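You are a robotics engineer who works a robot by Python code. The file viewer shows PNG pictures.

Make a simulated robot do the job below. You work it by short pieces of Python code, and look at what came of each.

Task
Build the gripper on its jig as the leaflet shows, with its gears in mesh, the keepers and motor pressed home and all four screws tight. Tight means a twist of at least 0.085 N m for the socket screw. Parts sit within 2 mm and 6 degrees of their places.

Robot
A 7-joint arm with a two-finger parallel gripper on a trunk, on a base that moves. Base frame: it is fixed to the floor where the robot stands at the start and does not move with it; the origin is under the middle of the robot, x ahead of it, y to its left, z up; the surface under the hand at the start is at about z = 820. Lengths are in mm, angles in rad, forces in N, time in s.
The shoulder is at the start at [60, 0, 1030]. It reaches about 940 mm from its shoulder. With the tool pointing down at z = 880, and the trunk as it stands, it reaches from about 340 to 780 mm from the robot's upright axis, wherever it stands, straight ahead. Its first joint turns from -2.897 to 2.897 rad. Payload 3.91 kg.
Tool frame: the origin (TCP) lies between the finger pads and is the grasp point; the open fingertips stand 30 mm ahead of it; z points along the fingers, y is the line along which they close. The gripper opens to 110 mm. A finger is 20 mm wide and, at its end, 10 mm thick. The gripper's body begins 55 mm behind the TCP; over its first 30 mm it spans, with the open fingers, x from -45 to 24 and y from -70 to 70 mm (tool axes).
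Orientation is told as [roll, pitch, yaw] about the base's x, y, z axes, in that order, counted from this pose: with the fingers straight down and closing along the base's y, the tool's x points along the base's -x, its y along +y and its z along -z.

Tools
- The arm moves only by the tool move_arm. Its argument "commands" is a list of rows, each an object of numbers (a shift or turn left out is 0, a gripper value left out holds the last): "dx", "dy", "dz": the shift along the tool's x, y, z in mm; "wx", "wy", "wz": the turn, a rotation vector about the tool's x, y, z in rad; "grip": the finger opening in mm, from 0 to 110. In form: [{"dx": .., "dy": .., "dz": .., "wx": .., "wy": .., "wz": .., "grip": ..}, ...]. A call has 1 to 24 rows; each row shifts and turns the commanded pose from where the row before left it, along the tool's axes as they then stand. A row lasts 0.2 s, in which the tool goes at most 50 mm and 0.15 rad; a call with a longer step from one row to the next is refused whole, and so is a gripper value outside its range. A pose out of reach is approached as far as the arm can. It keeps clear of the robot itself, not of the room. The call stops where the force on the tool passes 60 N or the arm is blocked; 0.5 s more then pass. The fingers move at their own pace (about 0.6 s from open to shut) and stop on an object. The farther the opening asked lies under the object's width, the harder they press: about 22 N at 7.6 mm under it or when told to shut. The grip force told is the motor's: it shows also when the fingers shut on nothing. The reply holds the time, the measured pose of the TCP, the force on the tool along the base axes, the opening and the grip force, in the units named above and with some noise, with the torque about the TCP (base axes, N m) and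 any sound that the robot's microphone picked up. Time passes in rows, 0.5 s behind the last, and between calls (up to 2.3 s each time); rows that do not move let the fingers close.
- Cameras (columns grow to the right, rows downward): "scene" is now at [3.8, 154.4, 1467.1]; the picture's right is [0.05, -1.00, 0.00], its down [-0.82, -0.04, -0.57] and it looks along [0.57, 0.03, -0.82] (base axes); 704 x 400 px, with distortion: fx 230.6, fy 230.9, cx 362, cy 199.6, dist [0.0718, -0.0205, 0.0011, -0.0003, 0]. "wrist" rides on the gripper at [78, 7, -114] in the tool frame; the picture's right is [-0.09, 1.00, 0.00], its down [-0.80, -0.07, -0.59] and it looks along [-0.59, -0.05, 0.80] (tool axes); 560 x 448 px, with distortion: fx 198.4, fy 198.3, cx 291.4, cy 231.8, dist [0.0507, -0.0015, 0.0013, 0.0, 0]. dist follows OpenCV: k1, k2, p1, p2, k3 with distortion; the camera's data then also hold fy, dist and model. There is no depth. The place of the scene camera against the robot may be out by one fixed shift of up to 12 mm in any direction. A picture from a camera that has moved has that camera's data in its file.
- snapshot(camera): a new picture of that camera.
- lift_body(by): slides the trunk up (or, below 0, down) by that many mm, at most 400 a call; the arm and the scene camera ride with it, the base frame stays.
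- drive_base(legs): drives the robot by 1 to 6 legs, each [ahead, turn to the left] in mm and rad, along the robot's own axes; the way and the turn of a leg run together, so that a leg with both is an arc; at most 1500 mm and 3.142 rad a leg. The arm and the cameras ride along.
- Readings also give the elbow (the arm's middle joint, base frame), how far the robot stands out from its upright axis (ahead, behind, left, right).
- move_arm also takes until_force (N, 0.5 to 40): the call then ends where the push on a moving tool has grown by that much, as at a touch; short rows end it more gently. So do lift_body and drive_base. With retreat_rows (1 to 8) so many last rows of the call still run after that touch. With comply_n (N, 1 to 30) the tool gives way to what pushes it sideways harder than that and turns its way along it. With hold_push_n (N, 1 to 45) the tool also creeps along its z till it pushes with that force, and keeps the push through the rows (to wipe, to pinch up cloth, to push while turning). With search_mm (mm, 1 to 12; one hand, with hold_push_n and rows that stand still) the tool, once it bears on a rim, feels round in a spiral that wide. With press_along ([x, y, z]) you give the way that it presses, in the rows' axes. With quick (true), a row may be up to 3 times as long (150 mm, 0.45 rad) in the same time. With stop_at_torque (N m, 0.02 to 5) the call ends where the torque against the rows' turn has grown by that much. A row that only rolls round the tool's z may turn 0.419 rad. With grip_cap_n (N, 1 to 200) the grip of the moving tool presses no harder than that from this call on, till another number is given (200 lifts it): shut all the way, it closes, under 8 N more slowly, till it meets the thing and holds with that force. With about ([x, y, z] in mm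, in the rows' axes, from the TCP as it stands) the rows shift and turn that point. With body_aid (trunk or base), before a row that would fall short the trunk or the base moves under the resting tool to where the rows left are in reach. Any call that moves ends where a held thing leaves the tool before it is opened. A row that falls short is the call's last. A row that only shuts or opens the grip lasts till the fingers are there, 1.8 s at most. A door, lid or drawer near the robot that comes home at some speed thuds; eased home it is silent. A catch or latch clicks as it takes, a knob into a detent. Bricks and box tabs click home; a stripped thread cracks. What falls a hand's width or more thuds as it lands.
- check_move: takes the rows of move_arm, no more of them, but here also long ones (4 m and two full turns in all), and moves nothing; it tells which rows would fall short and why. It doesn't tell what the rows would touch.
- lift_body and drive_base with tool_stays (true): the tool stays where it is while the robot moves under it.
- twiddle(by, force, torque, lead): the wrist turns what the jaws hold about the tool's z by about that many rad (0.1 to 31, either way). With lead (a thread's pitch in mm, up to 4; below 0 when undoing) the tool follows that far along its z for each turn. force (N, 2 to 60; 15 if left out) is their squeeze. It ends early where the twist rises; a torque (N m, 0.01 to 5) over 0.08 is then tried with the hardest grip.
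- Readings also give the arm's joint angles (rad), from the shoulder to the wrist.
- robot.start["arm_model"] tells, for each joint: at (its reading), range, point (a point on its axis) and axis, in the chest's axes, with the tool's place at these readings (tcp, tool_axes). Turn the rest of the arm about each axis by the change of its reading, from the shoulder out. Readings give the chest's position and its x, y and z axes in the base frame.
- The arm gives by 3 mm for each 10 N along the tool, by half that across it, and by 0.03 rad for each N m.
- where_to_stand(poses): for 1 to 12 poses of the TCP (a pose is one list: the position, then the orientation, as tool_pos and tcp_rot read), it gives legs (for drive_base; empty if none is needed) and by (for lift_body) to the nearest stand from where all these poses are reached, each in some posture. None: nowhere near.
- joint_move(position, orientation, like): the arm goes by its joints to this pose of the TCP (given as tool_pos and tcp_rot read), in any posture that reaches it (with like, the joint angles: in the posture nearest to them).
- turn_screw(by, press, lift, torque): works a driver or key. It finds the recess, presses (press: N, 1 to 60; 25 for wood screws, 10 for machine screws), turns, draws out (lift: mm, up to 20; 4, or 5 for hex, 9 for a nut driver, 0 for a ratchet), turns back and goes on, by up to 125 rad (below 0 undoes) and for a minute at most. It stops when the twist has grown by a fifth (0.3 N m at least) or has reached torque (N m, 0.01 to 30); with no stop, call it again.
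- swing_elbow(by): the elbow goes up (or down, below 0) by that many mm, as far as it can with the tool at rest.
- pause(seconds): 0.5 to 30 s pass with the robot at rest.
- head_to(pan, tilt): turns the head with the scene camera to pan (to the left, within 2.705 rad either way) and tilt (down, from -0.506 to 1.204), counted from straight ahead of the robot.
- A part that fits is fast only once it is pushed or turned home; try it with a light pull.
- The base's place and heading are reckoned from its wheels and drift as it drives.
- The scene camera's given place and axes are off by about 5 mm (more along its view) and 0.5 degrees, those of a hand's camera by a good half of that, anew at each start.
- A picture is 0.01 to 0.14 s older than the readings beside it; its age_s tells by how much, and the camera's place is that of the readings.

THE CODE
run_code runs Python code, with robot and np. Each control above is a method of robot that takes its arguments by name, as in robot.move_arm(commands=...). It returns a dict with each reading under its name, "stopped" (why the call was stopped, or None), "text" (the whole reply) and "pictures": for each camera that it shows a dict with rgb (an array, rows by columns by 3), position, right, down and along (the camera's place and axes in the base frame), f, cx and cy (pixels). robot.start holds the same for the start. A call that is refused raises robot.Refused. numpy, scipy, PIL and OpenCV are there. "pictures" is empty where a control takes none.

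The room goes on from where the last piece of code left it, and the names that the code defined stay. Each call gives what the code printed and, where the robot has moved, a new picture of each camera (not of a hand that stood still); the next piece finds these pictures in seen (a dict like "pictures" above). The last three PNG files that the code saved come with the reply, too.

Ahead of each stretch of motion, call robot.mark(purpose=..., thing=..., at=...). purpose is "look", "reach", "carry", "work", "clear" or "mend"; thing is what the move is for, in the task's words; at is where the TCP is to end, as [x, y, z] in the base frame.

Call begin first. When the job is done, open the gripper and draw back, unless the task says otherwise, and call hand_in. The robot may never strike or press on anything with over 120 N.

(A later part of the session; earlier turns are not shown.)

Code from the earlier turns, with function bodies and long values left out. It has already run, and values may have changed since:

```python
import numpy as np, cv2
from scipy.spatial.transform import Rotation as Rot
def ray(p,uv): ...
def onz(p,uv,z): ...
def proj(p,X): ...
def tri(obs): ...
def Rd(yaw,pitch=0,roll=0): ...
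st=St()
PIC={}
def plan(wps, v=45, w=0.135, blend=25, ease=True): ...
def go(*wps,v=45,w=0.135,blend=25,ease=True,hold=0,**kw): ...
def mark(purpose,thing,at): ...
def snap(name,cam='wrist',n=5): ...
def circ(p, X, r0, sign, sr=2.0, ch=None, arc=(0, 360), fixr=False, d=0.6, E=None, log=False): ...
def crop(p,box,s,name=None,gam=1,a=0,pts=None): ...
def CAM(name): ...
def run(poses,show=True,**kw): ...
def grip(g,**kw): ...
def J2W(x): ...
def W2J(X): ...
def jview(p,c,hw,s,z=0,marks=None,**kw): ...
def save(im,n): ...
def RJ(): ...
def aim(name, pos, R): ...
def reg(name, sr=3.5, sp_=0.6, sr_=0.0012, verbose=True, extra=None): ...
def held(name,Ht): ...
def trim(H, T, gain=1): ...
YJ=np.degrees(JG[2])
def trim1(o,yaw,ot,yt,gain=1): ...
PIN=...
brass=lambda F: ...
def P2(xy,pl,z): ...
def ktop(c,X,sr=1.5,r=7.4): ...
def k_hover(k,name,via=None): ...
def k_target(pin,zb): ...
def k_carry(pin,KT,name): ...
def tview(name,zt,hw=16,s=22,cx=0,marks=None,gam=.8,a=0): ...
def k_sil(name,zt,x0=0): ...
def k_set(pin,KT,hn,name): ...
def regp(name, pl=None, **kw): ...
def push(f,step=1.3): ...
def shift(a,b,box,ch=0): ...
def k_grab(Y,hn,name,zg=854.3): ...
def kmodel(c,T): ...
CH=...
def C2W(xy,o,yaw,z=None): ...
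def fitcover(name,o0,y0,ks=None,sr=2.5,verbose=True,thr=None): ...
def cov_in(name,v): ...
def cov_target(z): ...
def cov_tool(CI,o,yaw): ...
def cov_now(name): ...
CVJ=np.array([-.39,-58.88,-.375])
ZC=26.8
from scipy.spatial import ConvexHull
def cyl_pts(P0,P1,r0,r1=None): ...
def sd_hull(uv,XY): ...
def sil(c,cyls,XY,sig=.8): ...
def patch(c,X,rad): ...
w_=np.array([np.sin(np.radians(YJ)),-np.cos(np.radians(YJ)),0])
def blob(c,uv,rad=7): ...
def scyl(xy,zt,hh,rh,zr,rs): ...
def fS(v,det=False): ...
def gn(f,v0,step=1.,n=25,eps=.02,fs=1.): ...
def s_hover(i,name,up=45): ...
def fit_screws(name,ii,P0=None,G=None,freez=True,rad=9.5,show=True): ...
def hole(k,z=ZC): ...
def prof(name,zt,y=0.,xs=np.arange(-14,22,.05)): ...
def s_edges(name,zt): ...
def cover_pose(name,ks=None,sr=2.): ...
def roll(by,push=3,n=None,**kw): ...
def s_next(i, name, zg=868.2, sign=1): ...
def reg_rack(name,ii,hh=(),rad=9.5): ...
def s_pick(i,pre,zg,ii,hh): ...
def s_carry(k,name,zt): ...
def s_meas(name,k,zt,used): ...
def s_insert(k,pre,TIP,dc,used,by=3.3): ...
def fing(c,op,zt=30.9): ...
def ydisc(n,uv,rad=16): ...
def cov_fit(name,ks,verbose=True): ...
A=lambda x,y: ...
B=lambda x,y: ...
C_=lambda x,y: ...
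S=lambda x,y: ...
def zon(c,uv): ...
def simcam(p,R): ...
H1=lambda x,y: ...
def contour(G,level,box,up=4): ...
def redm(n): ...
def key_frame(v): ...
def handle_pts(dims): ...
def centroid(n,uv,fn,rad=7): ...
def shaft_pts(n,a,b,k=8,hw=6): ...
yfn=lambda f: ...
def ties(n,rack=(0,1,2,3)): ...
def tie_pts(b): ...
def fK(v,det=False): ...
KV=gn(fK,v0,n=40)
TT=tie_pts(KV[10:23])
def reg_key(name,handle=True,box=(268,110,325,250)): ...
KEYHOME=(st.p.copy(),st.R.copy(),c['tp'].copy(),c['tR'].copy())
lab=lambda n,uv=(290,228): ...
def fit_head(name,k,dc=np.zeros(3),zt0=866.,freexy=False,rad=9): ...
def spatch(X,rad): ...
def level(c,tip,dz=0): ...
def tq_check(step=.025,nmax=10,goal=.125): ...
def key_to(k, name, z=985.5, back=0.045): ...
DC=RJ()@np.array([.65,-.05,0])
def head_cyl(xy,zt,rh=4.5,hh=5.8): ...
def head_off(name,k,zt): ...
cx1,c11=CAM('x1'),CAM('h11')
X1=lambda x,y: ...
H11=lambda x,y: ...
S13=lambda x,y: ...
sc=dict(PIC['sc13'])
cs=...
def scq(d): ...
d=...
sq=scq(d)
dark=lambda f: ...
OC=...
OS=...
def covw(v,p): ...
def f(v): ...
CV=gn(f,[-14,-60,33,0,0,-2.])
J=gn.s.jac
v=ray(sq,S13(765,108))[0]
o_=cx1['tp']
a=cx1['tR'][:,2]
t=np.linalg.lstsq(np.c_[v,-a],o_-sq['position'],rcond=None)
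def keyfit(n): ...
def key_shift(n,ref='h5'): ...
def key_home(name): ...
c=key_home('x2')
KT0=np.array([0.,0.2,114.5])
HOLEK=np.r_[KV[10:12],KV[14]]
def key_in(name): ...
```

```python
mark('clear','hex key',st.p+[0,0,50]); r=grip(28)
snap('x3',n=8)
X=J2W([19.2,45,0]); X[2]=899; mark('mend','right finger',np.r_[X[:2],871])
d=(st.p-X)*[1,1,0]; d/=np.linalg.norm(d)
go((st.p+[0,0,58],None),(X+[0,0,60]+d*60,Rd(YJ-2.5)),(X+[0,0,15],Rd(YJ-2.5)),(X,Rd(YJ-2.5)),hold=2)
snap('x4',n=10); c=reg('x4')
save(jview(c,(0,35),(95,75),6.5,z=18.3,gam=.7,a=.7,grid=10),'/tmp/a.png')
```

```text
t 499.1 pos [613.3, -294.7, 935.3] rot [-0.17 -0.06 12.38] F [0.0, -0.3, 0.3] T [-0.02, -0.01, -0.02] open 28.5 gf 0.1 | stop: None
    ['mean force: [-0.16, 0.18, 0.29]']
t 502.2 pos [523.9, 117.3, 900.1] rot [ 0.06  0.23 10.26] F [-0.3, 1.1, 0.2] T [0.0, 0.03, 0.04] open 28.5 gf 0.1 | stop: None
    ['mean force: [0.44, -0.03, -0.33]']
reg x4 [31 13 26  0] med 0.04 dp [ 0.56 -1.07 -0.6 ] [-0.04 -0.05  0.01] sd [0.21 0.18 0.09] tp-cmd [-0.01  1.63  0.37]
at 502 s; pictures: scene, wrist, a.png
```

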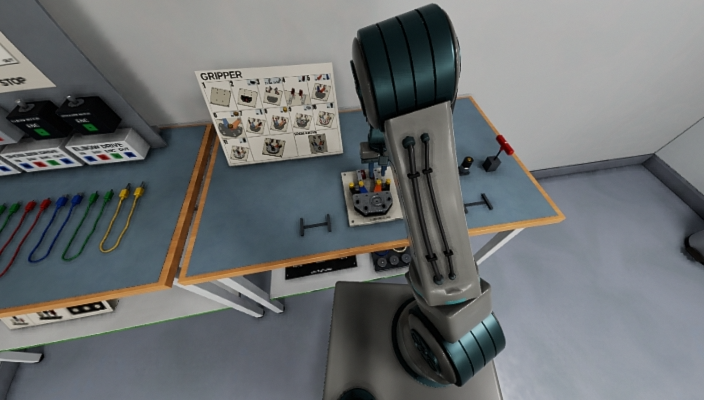

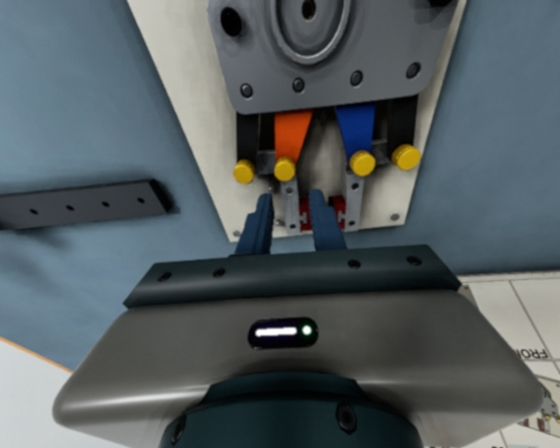

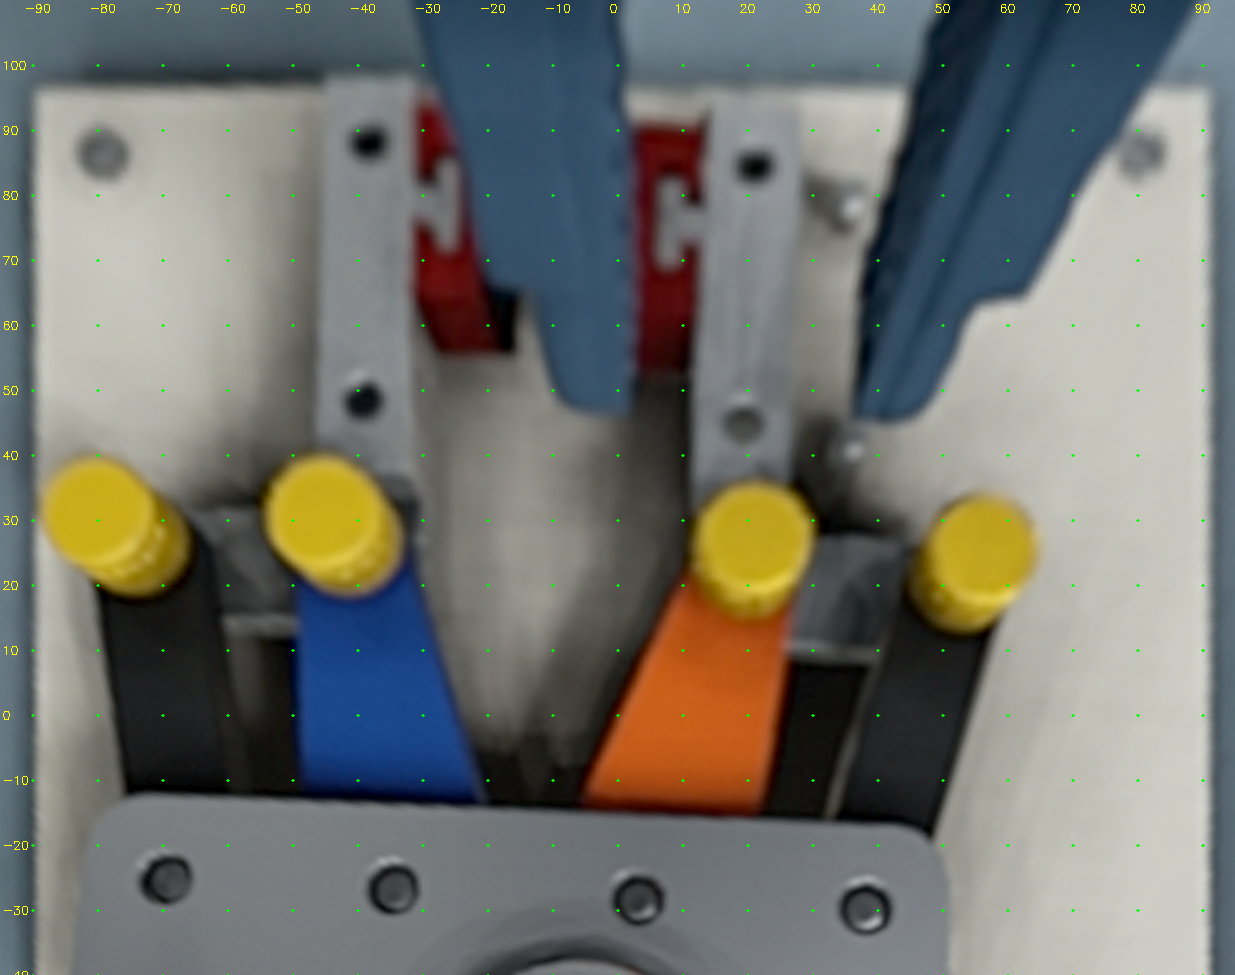

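```python
c=CAM('x4')
def beam(name,H,z=18.3,sr=2):
    c=CAM(name); return np.array([W2J(circ(c,J2W([*h,z]),2.9,1,sr=sr)[0]) for h in H])
RH=beam('x4',[(19.3,44.8),(21.1,84.4)]); LH=beam('x4',[(-39.1,48.3),(-38.3,88.1)]); print(RH,LH)
fy=YJ-np.degrees(np.arctan2(RH[1,0]-RH[0,0],RH[1,1]-RH[0,1])); print(fy)
X=J2W(RH[0]); X[2]=871.8
q,R=aim('x4',X,Rd(fy))
r=run(plan([(q,R,24)],v=7,ease=False)+[(q,R,None)],until_force=5)
snap('x5',n=8); c=reg('x5'); print(W2J(c['tp']),c['tR'].T@(J2W(RH[0])-c['tp']))
if not r['stopped'] and np.abs((c['tR'].T@(J2W(RH[0])-c['tp']))[:2]).max()<2:
    r=grip(0); snap('x6',n=8); c=reg('x6'); RH2=beam('x6',RH[:,:2]); print(RH2); FH=(J2W(RH2)-c['tp'])@c['tR']; print(FH)
    save(jview(c,(0,35),(95,75),6.5,z=18.3,gam=.6,a=.7,grid=10),'/tmp/a.png')
```

```text
[[19.34 44.69 18.3 ]
 [21.12 84.36 18.3 ]] [[-39.03  48.3   18.3 ]
 [-38.28  88.01  18.3 ]]
10.116063541779843
t 503.7 pos [522.2, 113.7, 870.5] rot [-0.06  0.29  9.85] F [0.1, -0.2, -0.3] T [-0.02, 0.01, 0.03] open 24.4 gf 0.0 | stop: None
reg x5 [30 10 23  0] med 0.06 dp [-0.29 -0.63  0.73] [-0.08 -0.02  0.  ] sd [0.21 0.24 0.08] tp-cmd [ 0.46  0.57 -1.34]
[20.47 44.92 41.4 ] [ 0.17  1.14 23.1 ]
t 504.3 pos [522.1, 113.8, 870.6] rot [-0.06  0.34  9.85] F [0.3, -0.8, 0.0] T [0.01, 0.06, 0.02] open 13.5 gf 22.0 | stop: None
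    ['mean force: [0.19, -0.13, 0.19]']
reg x6 [30  8 23  0] med 0.04 dp [-0.38 -0.71  0.66] [-0.03 -0.   -0.01] sd [0.2  0.16 0.07] tp-cmd [ 0.28  0.59 -1.28]
[[20.88 45.58 18.3 ]
 [22.4  84.36 18.3 ]]
[[ -0.98  -0.44  23.16]
 [-39.8   -0.06  22.94]]
at 504 s; pictures: scene, wrist, a.png
```

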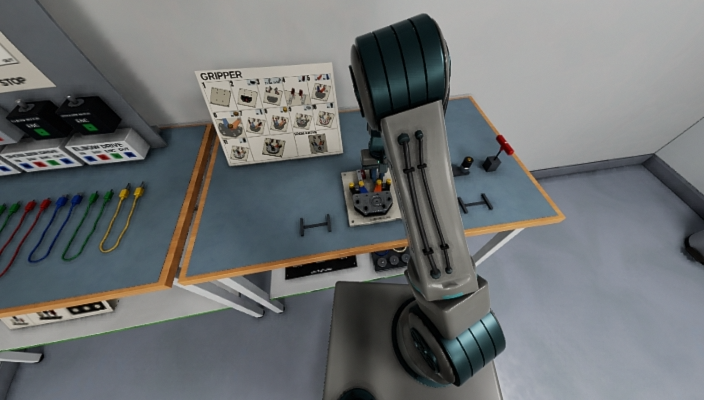

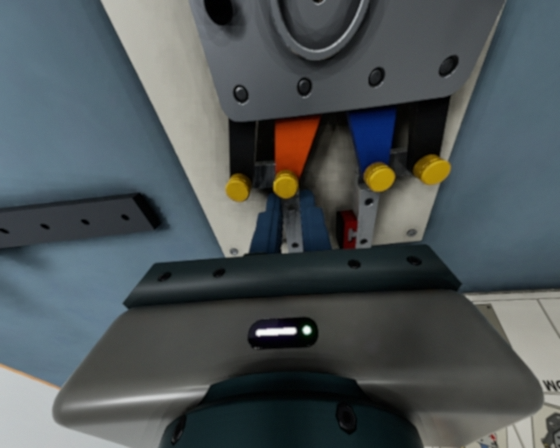

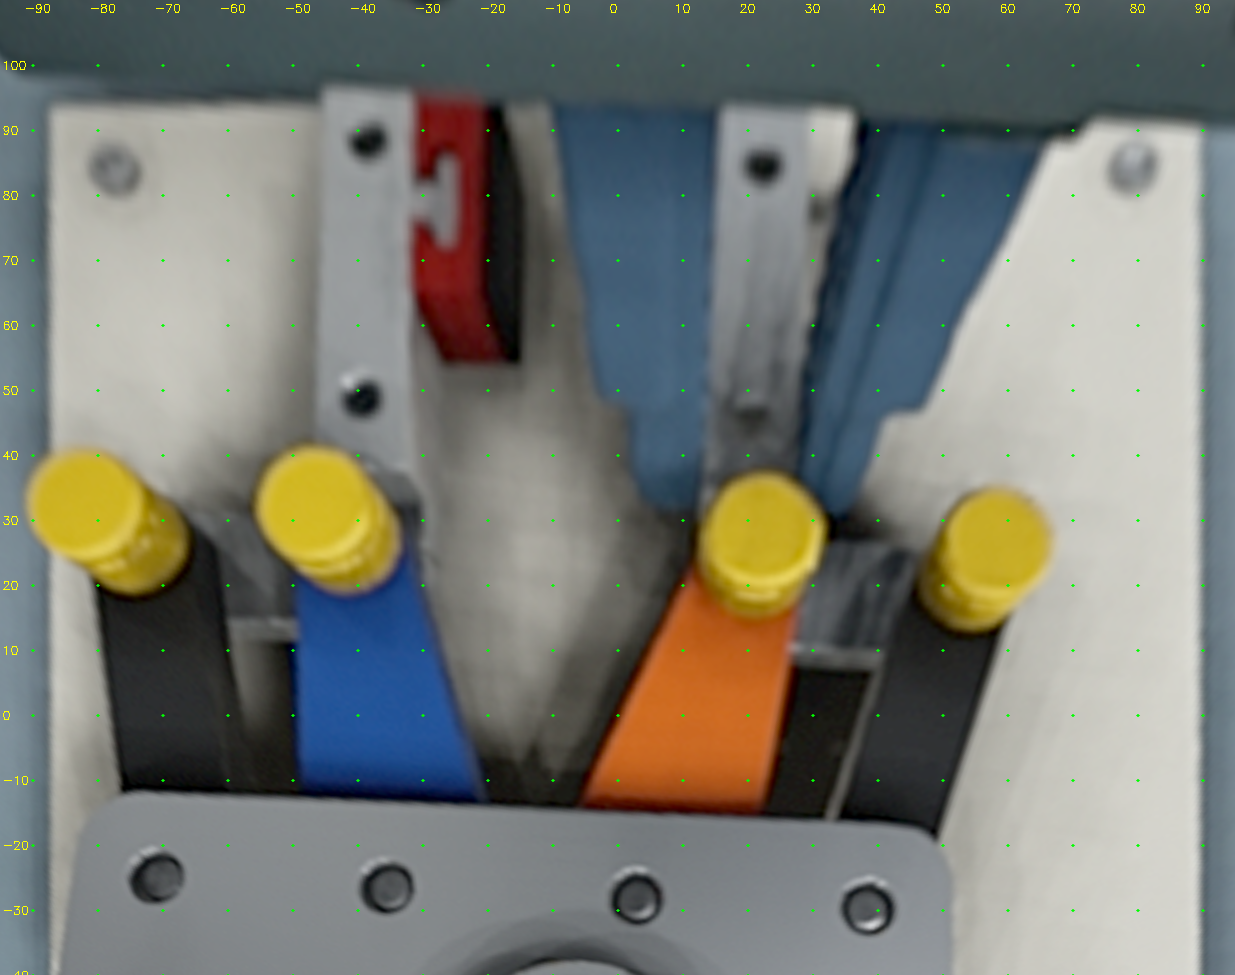

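```python
FH=np.array([[.15,0.,23.1],[-39.8,-.03,22.95]])
q=st.p.copy(); R=st.R.copy()
r=run([(q+[0,0,z],R,None) for z in (1.5,3.5,5.5,7.5,9.3,9.3)],until_force=7)
snap('x7',n=8); c=reg('x7'); print(W2J(held('x7',FH)))
save(jview(c,(0,20),(95,85),6,z=18.3,gam=.6,a=.7,grid=10),'/tmp/a.png')
```

```text
t 505.8 pos [522.4, 116.4, 877.7] rot [-0.06  0.17  9.91] F [-0.9, -0.2, -3.4] T [0.03, -0.12, 0.01] open 13.6 gf 22.1 | stop: None
reg x7 [30 12 23  0] med 0.04 dp [-0.47  0.11 -1.11] [-0.02  0.03  0.  ] sd [0.18 0.13 0.08] tp-cmd [ 0.83  1.08 -2.1 ]
[[20.03 45.23 26.84]
 [21.98 85.13 26.97]]
at 506 s; pictures: scene, wrist, a.png
```

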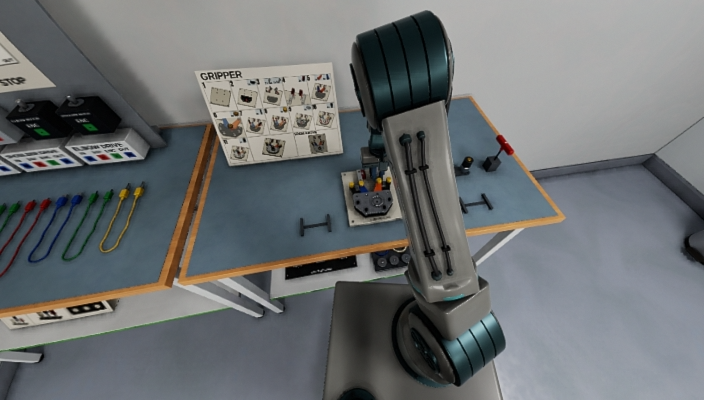

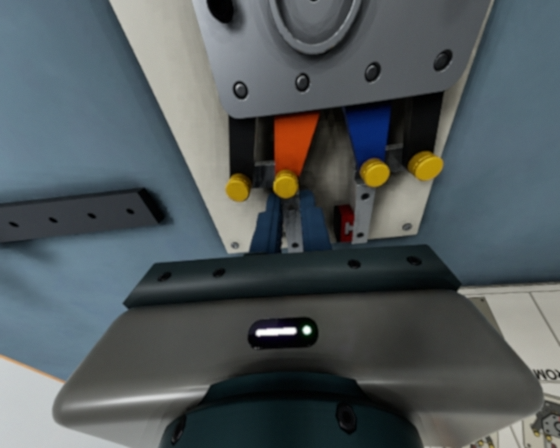

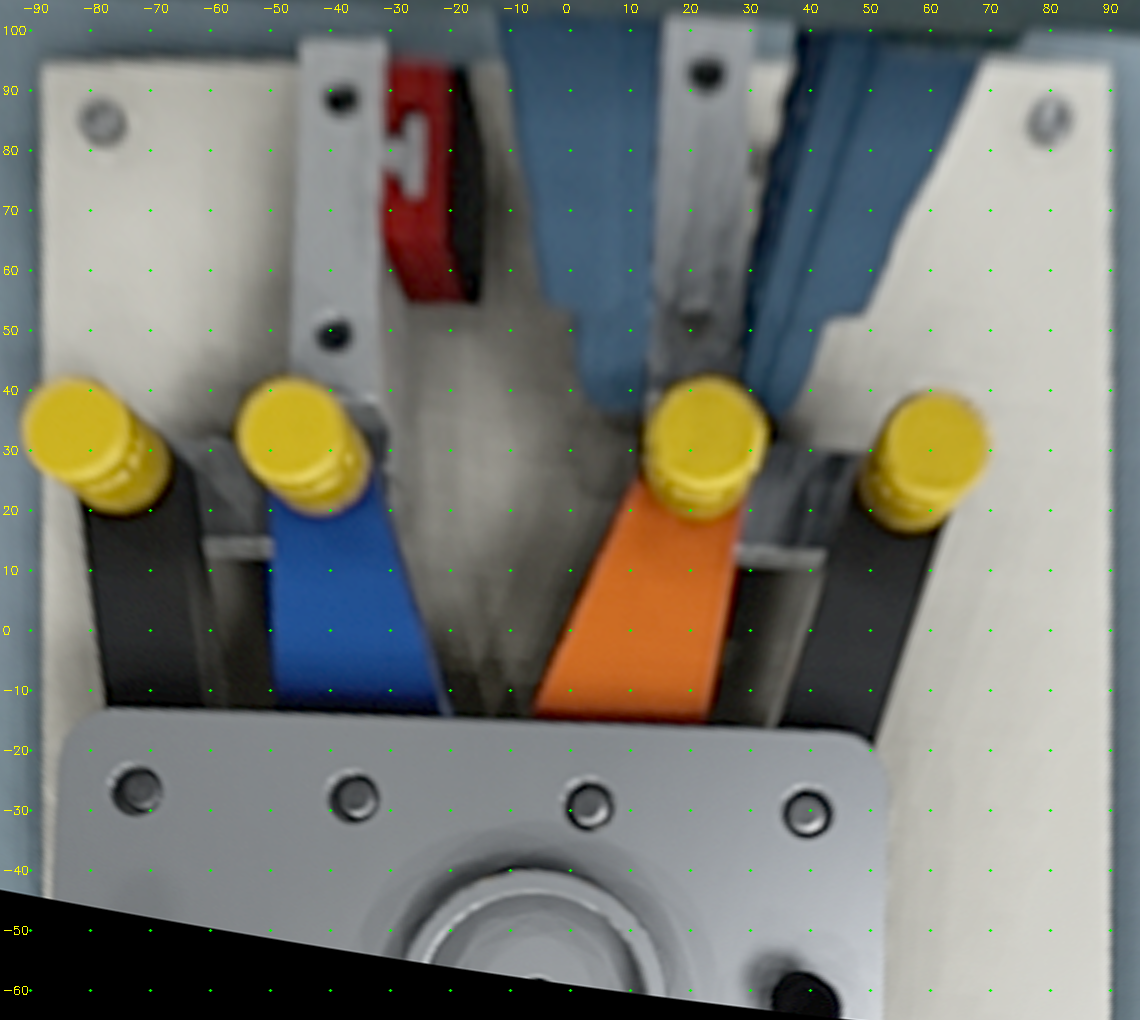

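```python
Hh=held('x7',FH); T_=J2W(np.array([[38.05,47.7,27.4],[38.05,87.7,27.4]]))
q,R=trim(Hh,T_)
r=run(plan([(q,R)],v=1.8,w=.02,ease=False)+[(q,R,None)],until_force=7)
snap('x8',n=8); c=reg('x8'); print(W2J(held('x8',FH))); snap('sc14',cam='scene',n=12)
save(jview(c,(0,20),(95,85),6,z=26.8,gam=.6,a=.7,grid=10,marks=[([*W2J(P2(CH[k],CVJ,ZC)+DC)],3.6) for k in CH]),'/tmp/a.png')
```

```text
off (jig axes) [-17.05  -2.52  -0.5 ] yaw -2.79
t 508.6 pos [530.7, 98.1, 879.9] rot [ 0.06 -0.11 12.55] F [-0.7, -0.3, -3.6] T [0.0, -0.04, 0.01] open 13.6 gf 22.3 | stop: None
    ['heard: pop']
reg x8 [29 10 23  0] med 0.06 dp [-1.   -0.45  0.64] [-0.01  0.04 -0.02] sd [0.2  0.13 0.11] tp-cmd [ 1.09  0.6  -2.53]
[[38.58 47.97 26.91]
 [38.77 87.92 27.15]]
at 509 s; pictures: scene, wrist, a.png
```

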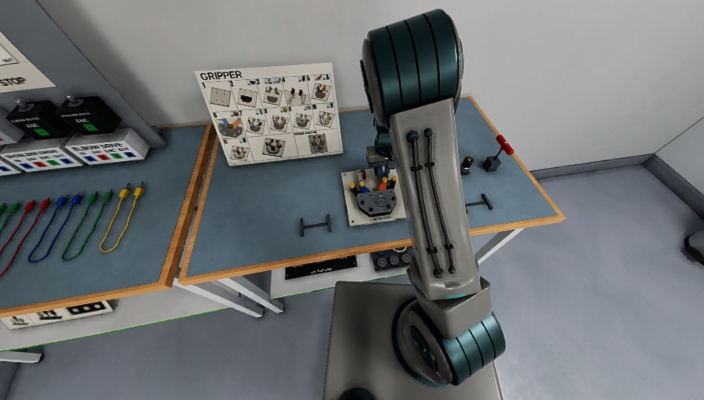

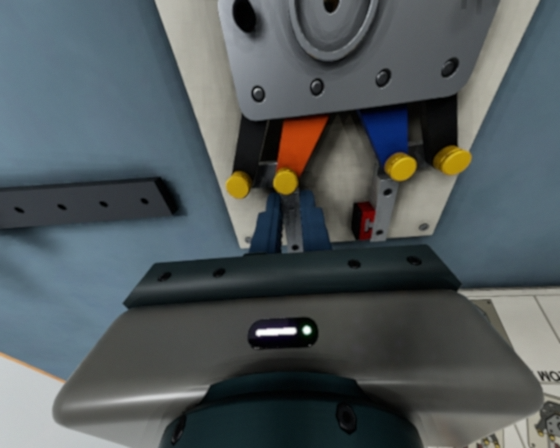

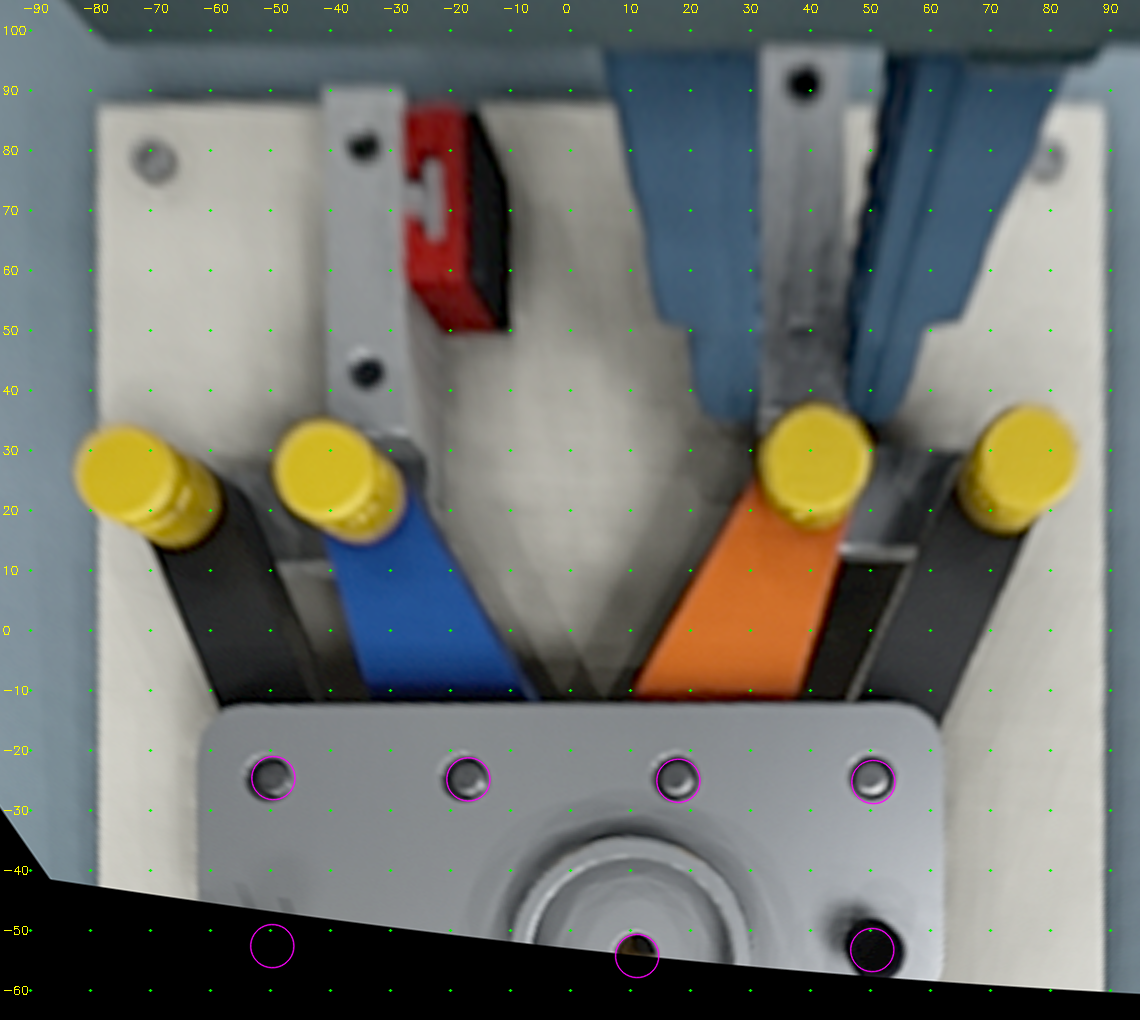

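```python
c=CAM('x8'); Yf=circ(c,J2W([38.9,91.2,26.8]),2.9,1,sr=1.5)[0]; v=(Yf-c['position']); v/=np.linalg.norm(v)
Gw=c['tp']+c['tR']@[.15,0,27.5]
def fp(a):
    D=Rot.from_rotvec(w_*np.radians(a)).as_matrix(); return Gw+D@(c['tR']@(FH[1]-[.15,0,27.5]))
aa=np.arange(-10,10,.1); e=[np.linalg.norm(np.cross(fp(a)-c['position'],v)) for a in aa]; a0=aa[np.argmin(e)]; print('pitch',a0,min(e),W2J(fp(a0)),W2J(Yf))
D=Rot.from_rotvec(w_*np.radians(a0)).as_matrix(); Bw=Gw+D@(c['tR']@[0,0,13.9]); print('near hole bottom',W2J(Bw))
tg=J2W([38.05,47.7,0]); p0=st.p.copy(); R0_=st.R.copy(); ps=[]; h0=W2J(Bw)[2]
def pose_at(h,frac,lat=1):
    Dk=Rot.from_rotvec(-w_*np.radians(a0)*frac).as_matrix(); B2=np.r_[Bw[:2]+(tg-Bw)[:2]*lat*.9,828.7+h]; return (B2+Dk@(p0-Bw),Dk@R0_,None)
ps=[pose_at(h0,.1),pose_at(h0-.7,.2)]+[pose_at(h,min(1,.2+(h0-h)/h0)) for h in np.arange(h0-1.8,-4.5,-1.1)]
r=run(ps,until_force=9)
snap('x9',n=8); c=reg('x9'); print(W2J(c['tp']+c['tR']@[.15,0,27.5]),np.degrees(c['tR'][:2,2]))
print(beam('x9',[(38.05,87.7)]),beam('x9',[(-38.05,47.7),(-38.05,87.7)]))
save(jview(c,(0,20),(95,85),6,z=18.3,gam=.6,a=.7,grid=10,marks=[([s*38.05,y,18.3],3) for s in (-1,1) for y in (47.7,87.7)]),'/tmp/a.png')
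```

```text
pitch 5.599999999999945 0.06468841021492958 [38.77 87.28 31.03] [38.94 91.02 26.8 ]
near hole bottom [38.53 49.37  8.68]
t 511.4 pos [533.5, 99.5, 868.8] rot [ 0.11  5.44 12.61] F [-1.5, -0.1, 5.3] T [-0.01, -0.08, 0.02] open 13.6 gf 22.0 | stop: None
reg x9 [29  1 23  0] med 0.05 dp [1.57 0.55 0.34] [ 0.02 -0.02 -0.04] sd [0.55 0.19 0.11] tp-cmd [1.03 1.1  0.35]
[37.72 48.11 12.77] [-5.38 -1.22]
[[37.74 87.63 18.3 ]] [[-37.78  47.29  18.3 ]
 [-38.41  87.26  18.3 ]]
at 511 s; pictures: scene, wrist, a.png
```

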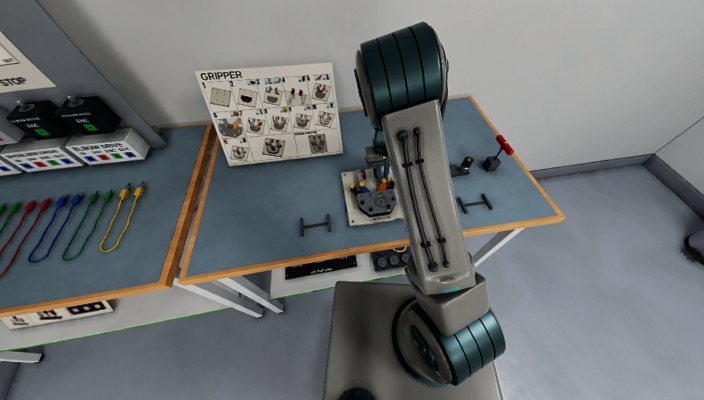

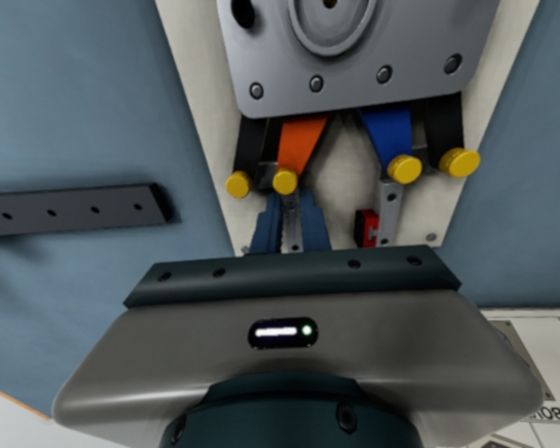

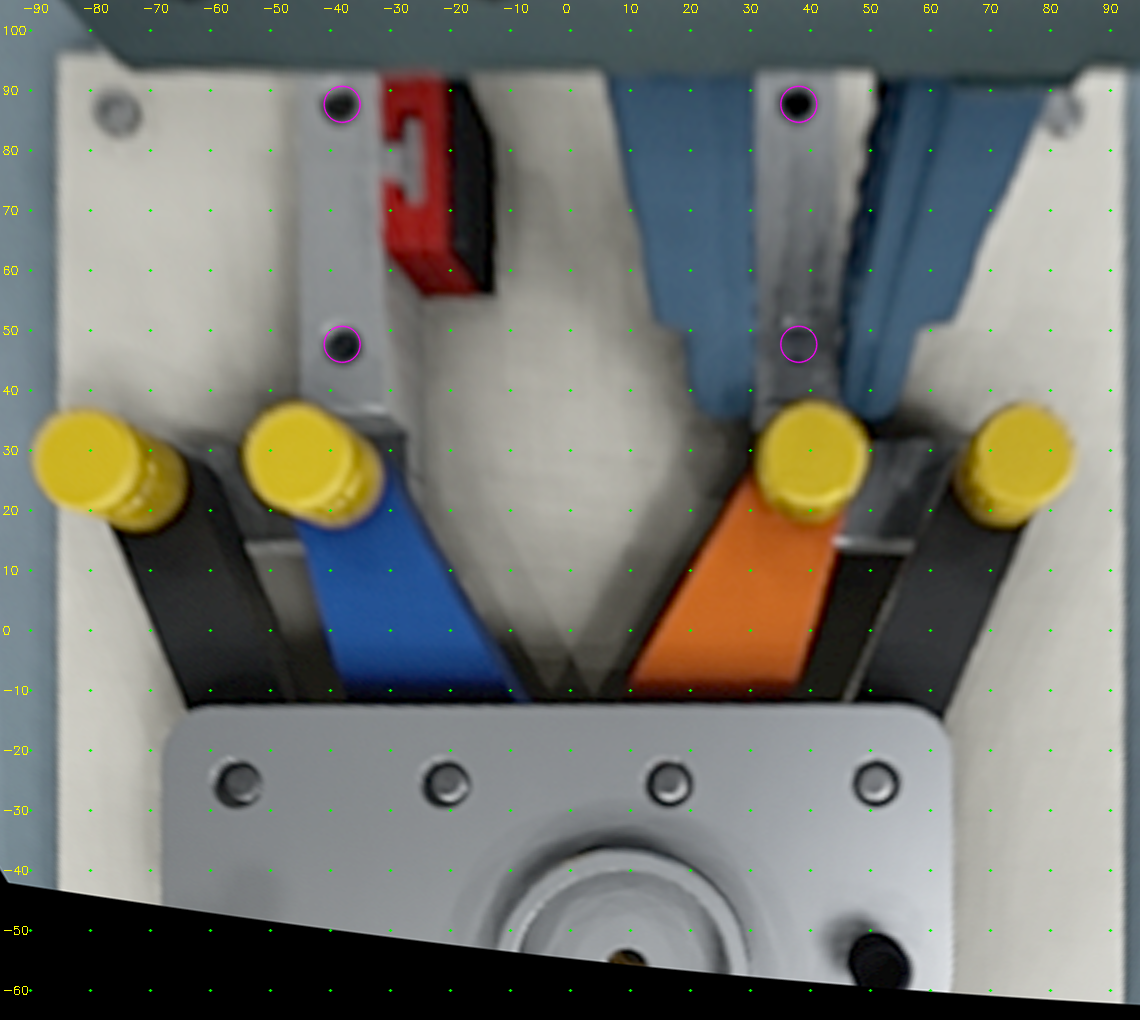

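```python
r=grip(22)
snap('x10',n=8)
X=J2W([*PIN['fR1'],0]); X[2]=896.5; mark('mend','keeper',np.r_[X[:2],892])
off=np.array([.8,.8,-.5])
go((st.p+[0,0,16],None),(st.p*[1,1,0]+[0,0,901],Rd(YJ),0),(X-off,Rd(YJ)),v=20,blend=8,hold=2)
snap('x11',n=10); c=reg('x11'); print(W2J(c['tp']))
print(beam('x11',[(38.05,47.7),(38.05,87.7)]),beam('x11',[(-38.05,47.7),(-38.05,87.7)]))
dc=cov_fit('x11',['m','pR1','pR2','pL1','pL2'])
for k in ('fL2','fL1','fR2'): print(k,W2J(ktop(c,J2W([*PIN[k],30.5]),sr=3)[0]))
save(jview(c,(0,10),(95,95),6,z=26.8,gam=.6,a=.7,grid=10,marks=[([*W2J(P2(CH[k],CVJ,ZC)+DC)],3.6) for k in CH]),'/tmp/a.png')
```

```text
t 512.5 pos [533.6, 99.8, 868.8] rot [ 0.    5.44 12.61] F [0.7, 0.5, -0.2] T [0.01, 0.0, 0.0] open 22.0 gf 0.1 | stop: None
    ['mean force: [-0.22, -0.26, 0.56]']
t 514.1 pos [517.0, 88.9, 897.3] rot [-0.4  -1.49 12.49] F [18.5, -6.4, 1.9] T [-0.26, -0.54, 0.1] open 13.9 gf 21.5 | stop: None
    ['mean force: [18.12, -4.81, 0.29]']
reg x11 [25 11 25  0] med 0.04 dp [-0.74 -0.32  0.12] [-0.01  0.04  0.06] sd [0.24 0.15 0.12] tp-cmd [ 9.91 -2.43  0.76]
[44.65 33.38 69.06]
[[40.57 50.09 18.3 ]
 [37.54 84.39 18.3 ]] [[-39.35  48.39  18.3 ]
 [-39.61  88.23  18.3 ]]
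   cover [('m', [-3.11, -3.47], 7.6), ('pR1', [-1.51, -1.01], 3.7), ('pR2', [-0.23, -2.55], 4.6), ('pL1', [-2.13, -1.2], 5.8), ('pL2', [-1.71, 0.18], 5.2)] -> [-2.   -1.16  0.  ]
fL2 [-73.46  25.16  30.5 ]
fL1 [-41.41  26.6   30.5 ]
fR2 [71.04 31.19 30.5 ]
at 514 s; pictures: scene, wrist, a.png
```

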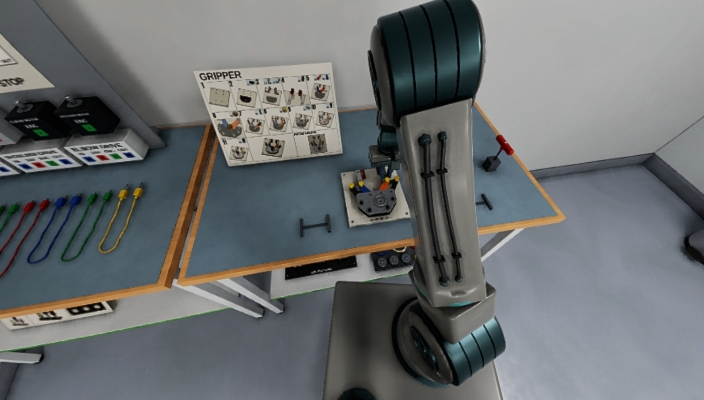

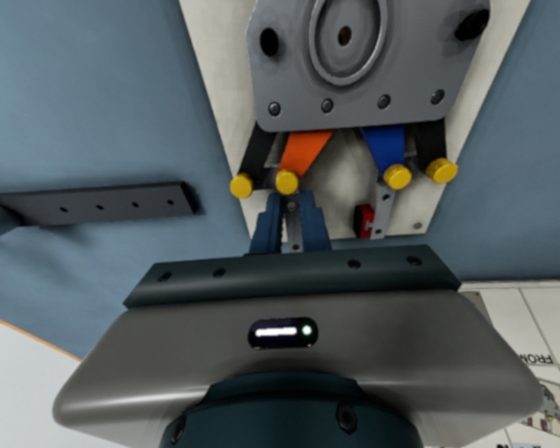

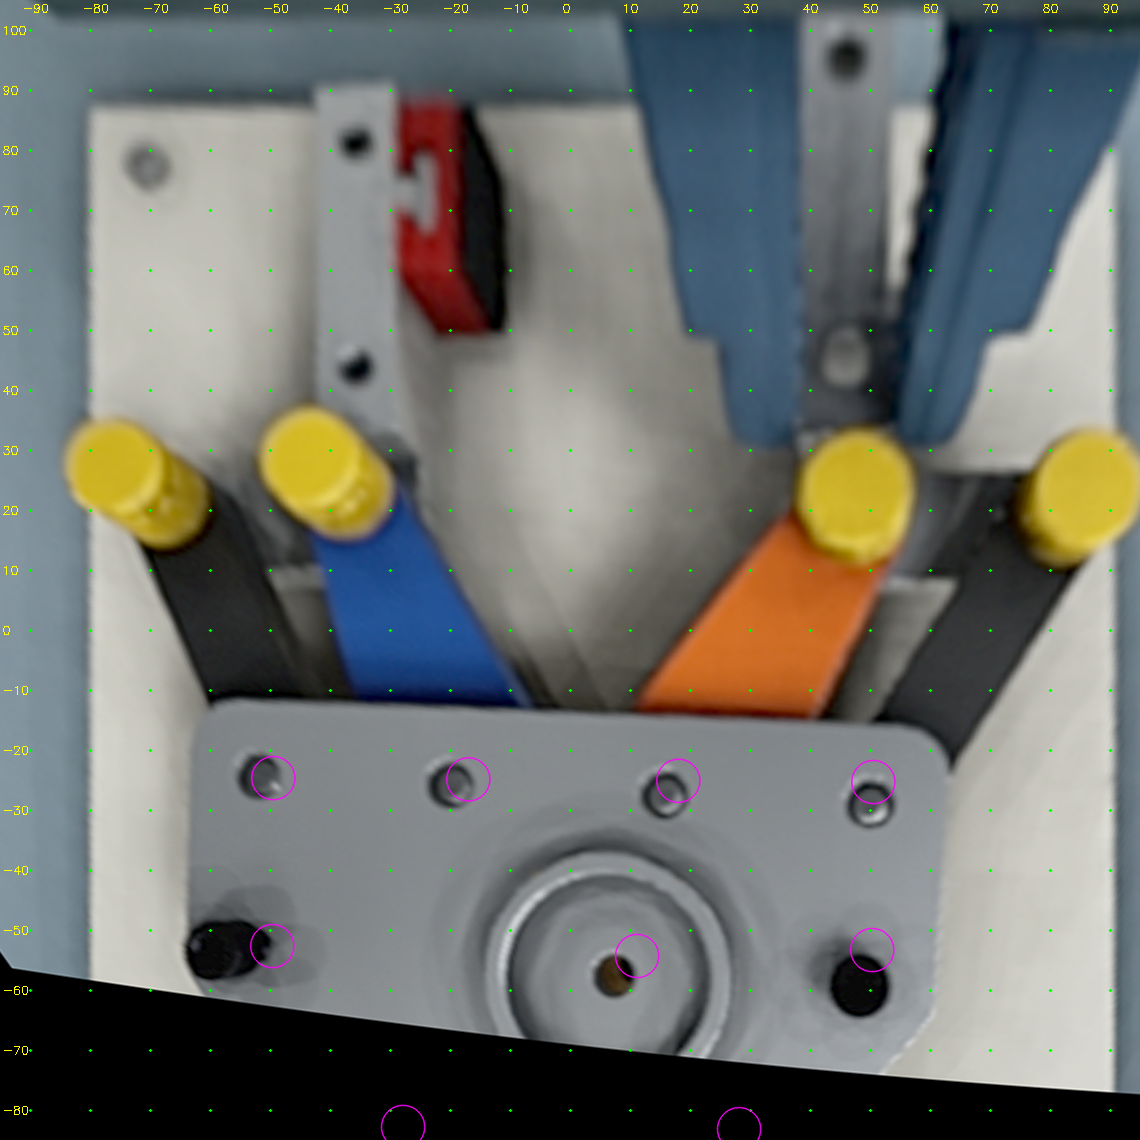

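```python
snap('sc15',cam='scene',n=12); c=CAM('x11')
save(crop(PIC['sc15'],(335,155,420,230),12,gam=.7,a=.4),'/tmp/b.png')
def covfit6(name,ks,init,v0=None,extra=()):
    c=CAM(name); ob=[]
    for k in ks:
        X=J2W([*init[k],26.8]); Y,r_,s_=circ(c,X,(3.7 if k[0]=='p' else 3.3),1,sr=1.5); ob.append((k,proj(c,Y),s_))
    def f(v): return np.concatenate([(proj(c,covw(v,[*CH[k],0]))-uv)/.15 for k,uv,_ in ob]+[(proj(c_,covw(v,[*CH[k],h]))-uv)/s for c_,k,h,uv,s in extra])
    v=gn(f,[0,-59,29,0,0,-1.] if v0 is None else v0); J=gn.s.jac; print('cover',v.round(2),np.sqrt(np.diag(np.linalg.inv(J.T@J))).round(2),f(v).round(1)); return v
v=covfit6('x11',['pL2','pL1','pR1','pR2','m'],dict(pL2=(-51.5,-24.6),pL1=(-19.6,-26),pR1=(16,-27.4),pR2=(50,-29),m=(7.4,-57.6)))
for s in (-1,1): print('dowel hole bottom',W2J(covw(v,[32*s,0,-26.8])).round(1))
for p in ((-32,-34),(32,-34),(-62,2),(62,2),(-60,44),(60,44)): print(p,W2J(covw(v,[*p,-26.8])).round(1))
print('cam',W2J(c['position']))
save(crop(PIC['x11'],(220,110,470,260),5,gam=.6,a=.6),'/tmp/a.png')
```

```text
cover [ -2.52 -61.45  32.05   0.88  -3.92  -3.14] [0.08 0.05 0.5  1.   0.38 0.06] [ 0.  -0.1 -0.2  0.9 -0.1  0.4  1.1 -0.1 -0.5 -1. ]
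dowel hole bottom [-32.6 -59.3   3.1]
dowel hole bottom [ 31.2 -62.9   7.5]
(-32, -34) [-34.4 -93.3   2.6]
(32, -34) [ 29.4 -96.8   6.9]
(-62, 2) [-62.3 -55.7   1.1]
(62, 2) [ 61.2 -62.5   9.6]
(-60, 44) [-58.1 -13.8   2. ]
(60, 44) [ 61.5 -20.5  10.2]
cam [ 35.84 -46.93 180.59]
at 514 s; pictures: b.png, a.png
```

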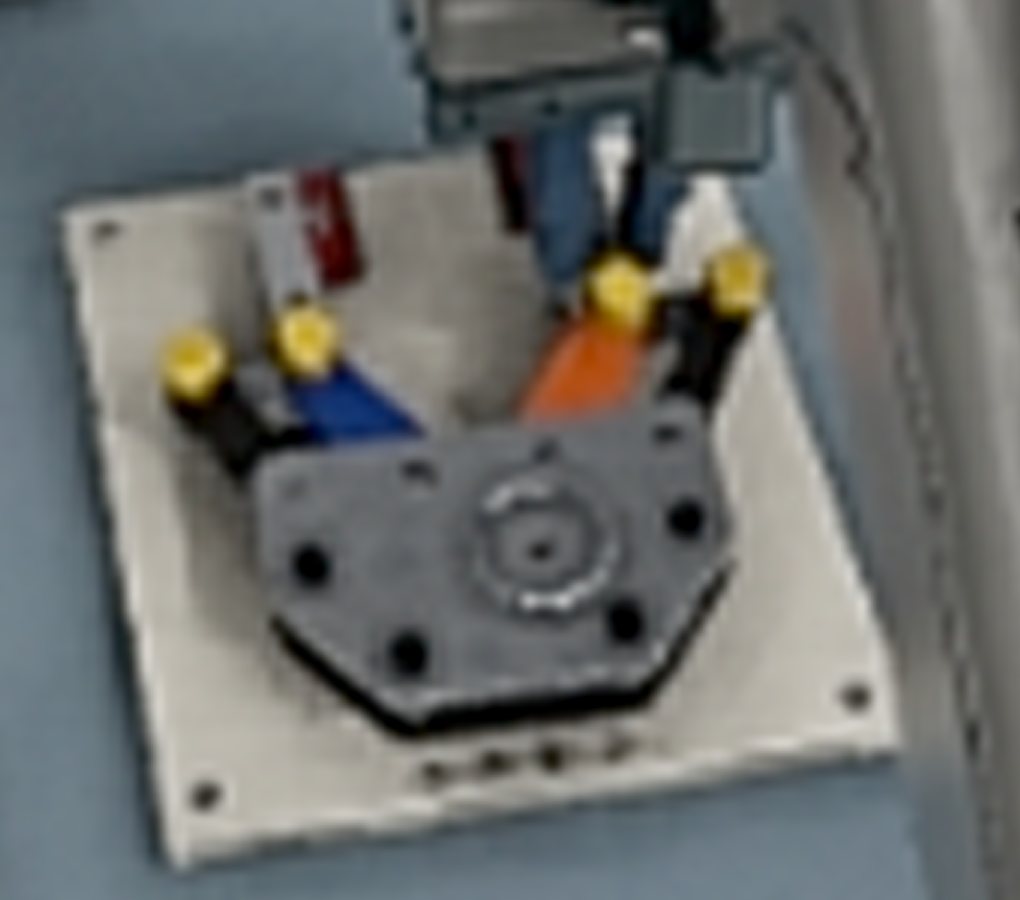

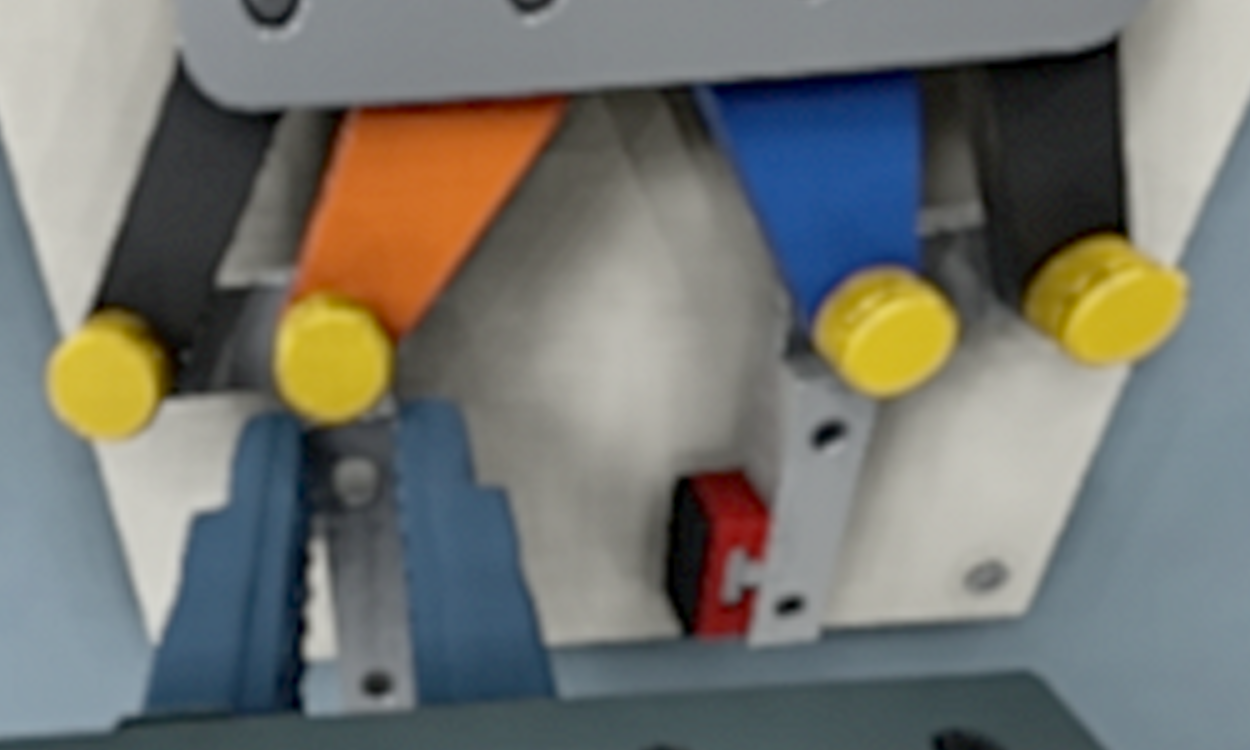

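```python
FM={'h1':(0,0,0),'h2':(0,40,0),'k1':(1.45,-22.4,12.2),'k2':(33.75,-22.5,12.2)}
def finw(v,p): return J2W(v[:3]+Rot.from_rotvec(np.radians(v[3:6])).apply(p))
def finfit(name,uv0,v0):
    c=CAM(name); ob={}
    for k,uv in uv0.items():
        z=finw(v0,FM[k])[2]; X=onz(c,np.array(uv,float),z)
        if k[0]=='k': ob[k]=proj(c,ktop(c,X,sr=1.5)[0])
        elif k=='h2': ob[k]=proj(c,circ(c,X,2.9,1,sr=1.5)[0])
        else: ob[k]=np.array(uv,float)
    def f(v):
        M=RJ()@Rot.from_rotvec(np.radians(v[3:6])).as_matrix(); o=c['tR'].T@(finw(v,(0,0,0))-c['tp'])
        return np.concatenate([(proj(c,finw(v,FM[k]))-uv)/(.5 if k=='h1' else .25) for k,uv in ob.items()]+[[o[1]/.2,(c['tR'][:,1]@M[:,1])/.006,(c['tR'][:,1]@M[:,2])/.02]])
    v=gn(f,v0,step=2); J=gn.s.jac; M=RJ()@Rot.from_rotvec(np.radians(v[3:6])).as_matrix()
    print(name,'finger',v.round(2),np.sqrt(np.diag(np.linalg.inv(J.T@J))).round(2),f(v).round(1),'in tool',(c['tR'].T@(finw(v,(0,0,0))-c['tp'])).round(2))
    return v,(c['tR'].T@(finw(v,(0,0,0))-c['tp']),c['tR'].T@M)
v11,I11=finfit('x11',dict(h1=(290.8,206.2),h2=(295.4,246.6),k1=(286.6,182.6),k2=(241.4,186)),np.array([44.5,34,45,8,0,0.]))
v8,I8=finfit('x8',dict(h2=(295,247),k1=(285,182),k2=(238,185)),np.array([38.5,47,27,5,0,0.]))
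v9,I9=finfit('x9',dict(h2=(295,247),k1=(285,182),k2=(238,185)),np.array([38,47.7,18.3,0,0,0.]))
print(st.p,CAM('x11')['tp'],PIC['x8']['cmd'][0],CAM('x8')['tp'])
```

```text
x11 finger [44.83 35.89 42.3   8.67 -1.37 -0.08] [0.08 0.21 0.34 0.27 0.4  0.12] [ 0.6 -0.6 -0.6  0.1 -0.3  0.3  0.1 -0.2  0.5  0.7  0.7] in tool [-1.75  0.1  26.83]
x8 finger [38.61 46.35 28.91  4.81  0.34 -0.06] [0.07 0.18 0.31 0.23 0.34 0.1 ] [-0.1  0.   0.3  0.1 -0.1 -0.1 -0.2  0.5 -0.2] in tool [ 1.77 -0.03 21.09]
x9 finger [37.72 47.29 19.02 -0.38  2.11 -0.1 ] [0.07 0.15 0.33 0.24 0.42 0.1 ] [-0.3 -0.   0.3 -0.4 -0.   0.4 -0.   0.2 -1.9] in tool [ 1.57 -0.01 21.36]
[506.72  91.3  897.  ] [516.63  88.87 897.76] [528.56  97.36 881.23] [529.64  97.96 878.71]
at 514 s; pictures: none, as the robot has not moved
```

```python
mark('mend','right finger',J2W([38,47.7,45]))
def tool_of(v,I):
    M=RJ()@Rot.from_rotvec(np.radians(v[3:6])).as_matrix(); R=M@I[1].T; return J2W(v[:3])-R@I[0],R
c=CAM('x11'); OFF=np.array([1.,.6,-2.])
q=c['tp']-OFF*[1,1,0]; q[2]=st.p[2]; R=st.R.copy()
r=run(plan([(q,R)],v=3.5,ease=False))
q,R=tool_of(np.array([39.5,44,41,8.7,-1,0]),I11); q=q-OFF
r=run(plan([(q,Rd(YJ)@np.eye(3))],v=2,ease=False)+[(q,Rd(YJ),None)],until_force=8)
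snap('x12',n=8); c=reg('x12')
save(jview(c,(0,10),(95,95),6,z=26.8,gam=.6,a=.7,grid=10,marks=[([*W2J(P2(CH[k],CVJ,ZC)+DC)],3.6) for k in CH]),'/tmp/a.png')
```

```text
t 515.0 pos [517.9, 88.8, 895.5] rot [-0.11 -0.52 12.49] F [5.5, -1.7, -1.2] T [-0.09, -0.08, -0.08] open 13.9 gf 22.3 | stop: None
t 516.5 pos [523.4, 96.1, 895.4] rot [ 0.17 -0.11 12.55] F [0.3, -0.1, -2.3] T [0.01, -0.05, 0.01] open 13.9 gf 21.6 | stop: None
reg x12 [31 11 24  0] med 0.05 dp [-0.48  0.34  0.37] [ 0.01  0.02 -0.  ] sd [0.21 0.14 0.11] tp-cmd [ 0.38  0.9  -3.04]
at 517 s; pictures: scene, wrist, a.png
```

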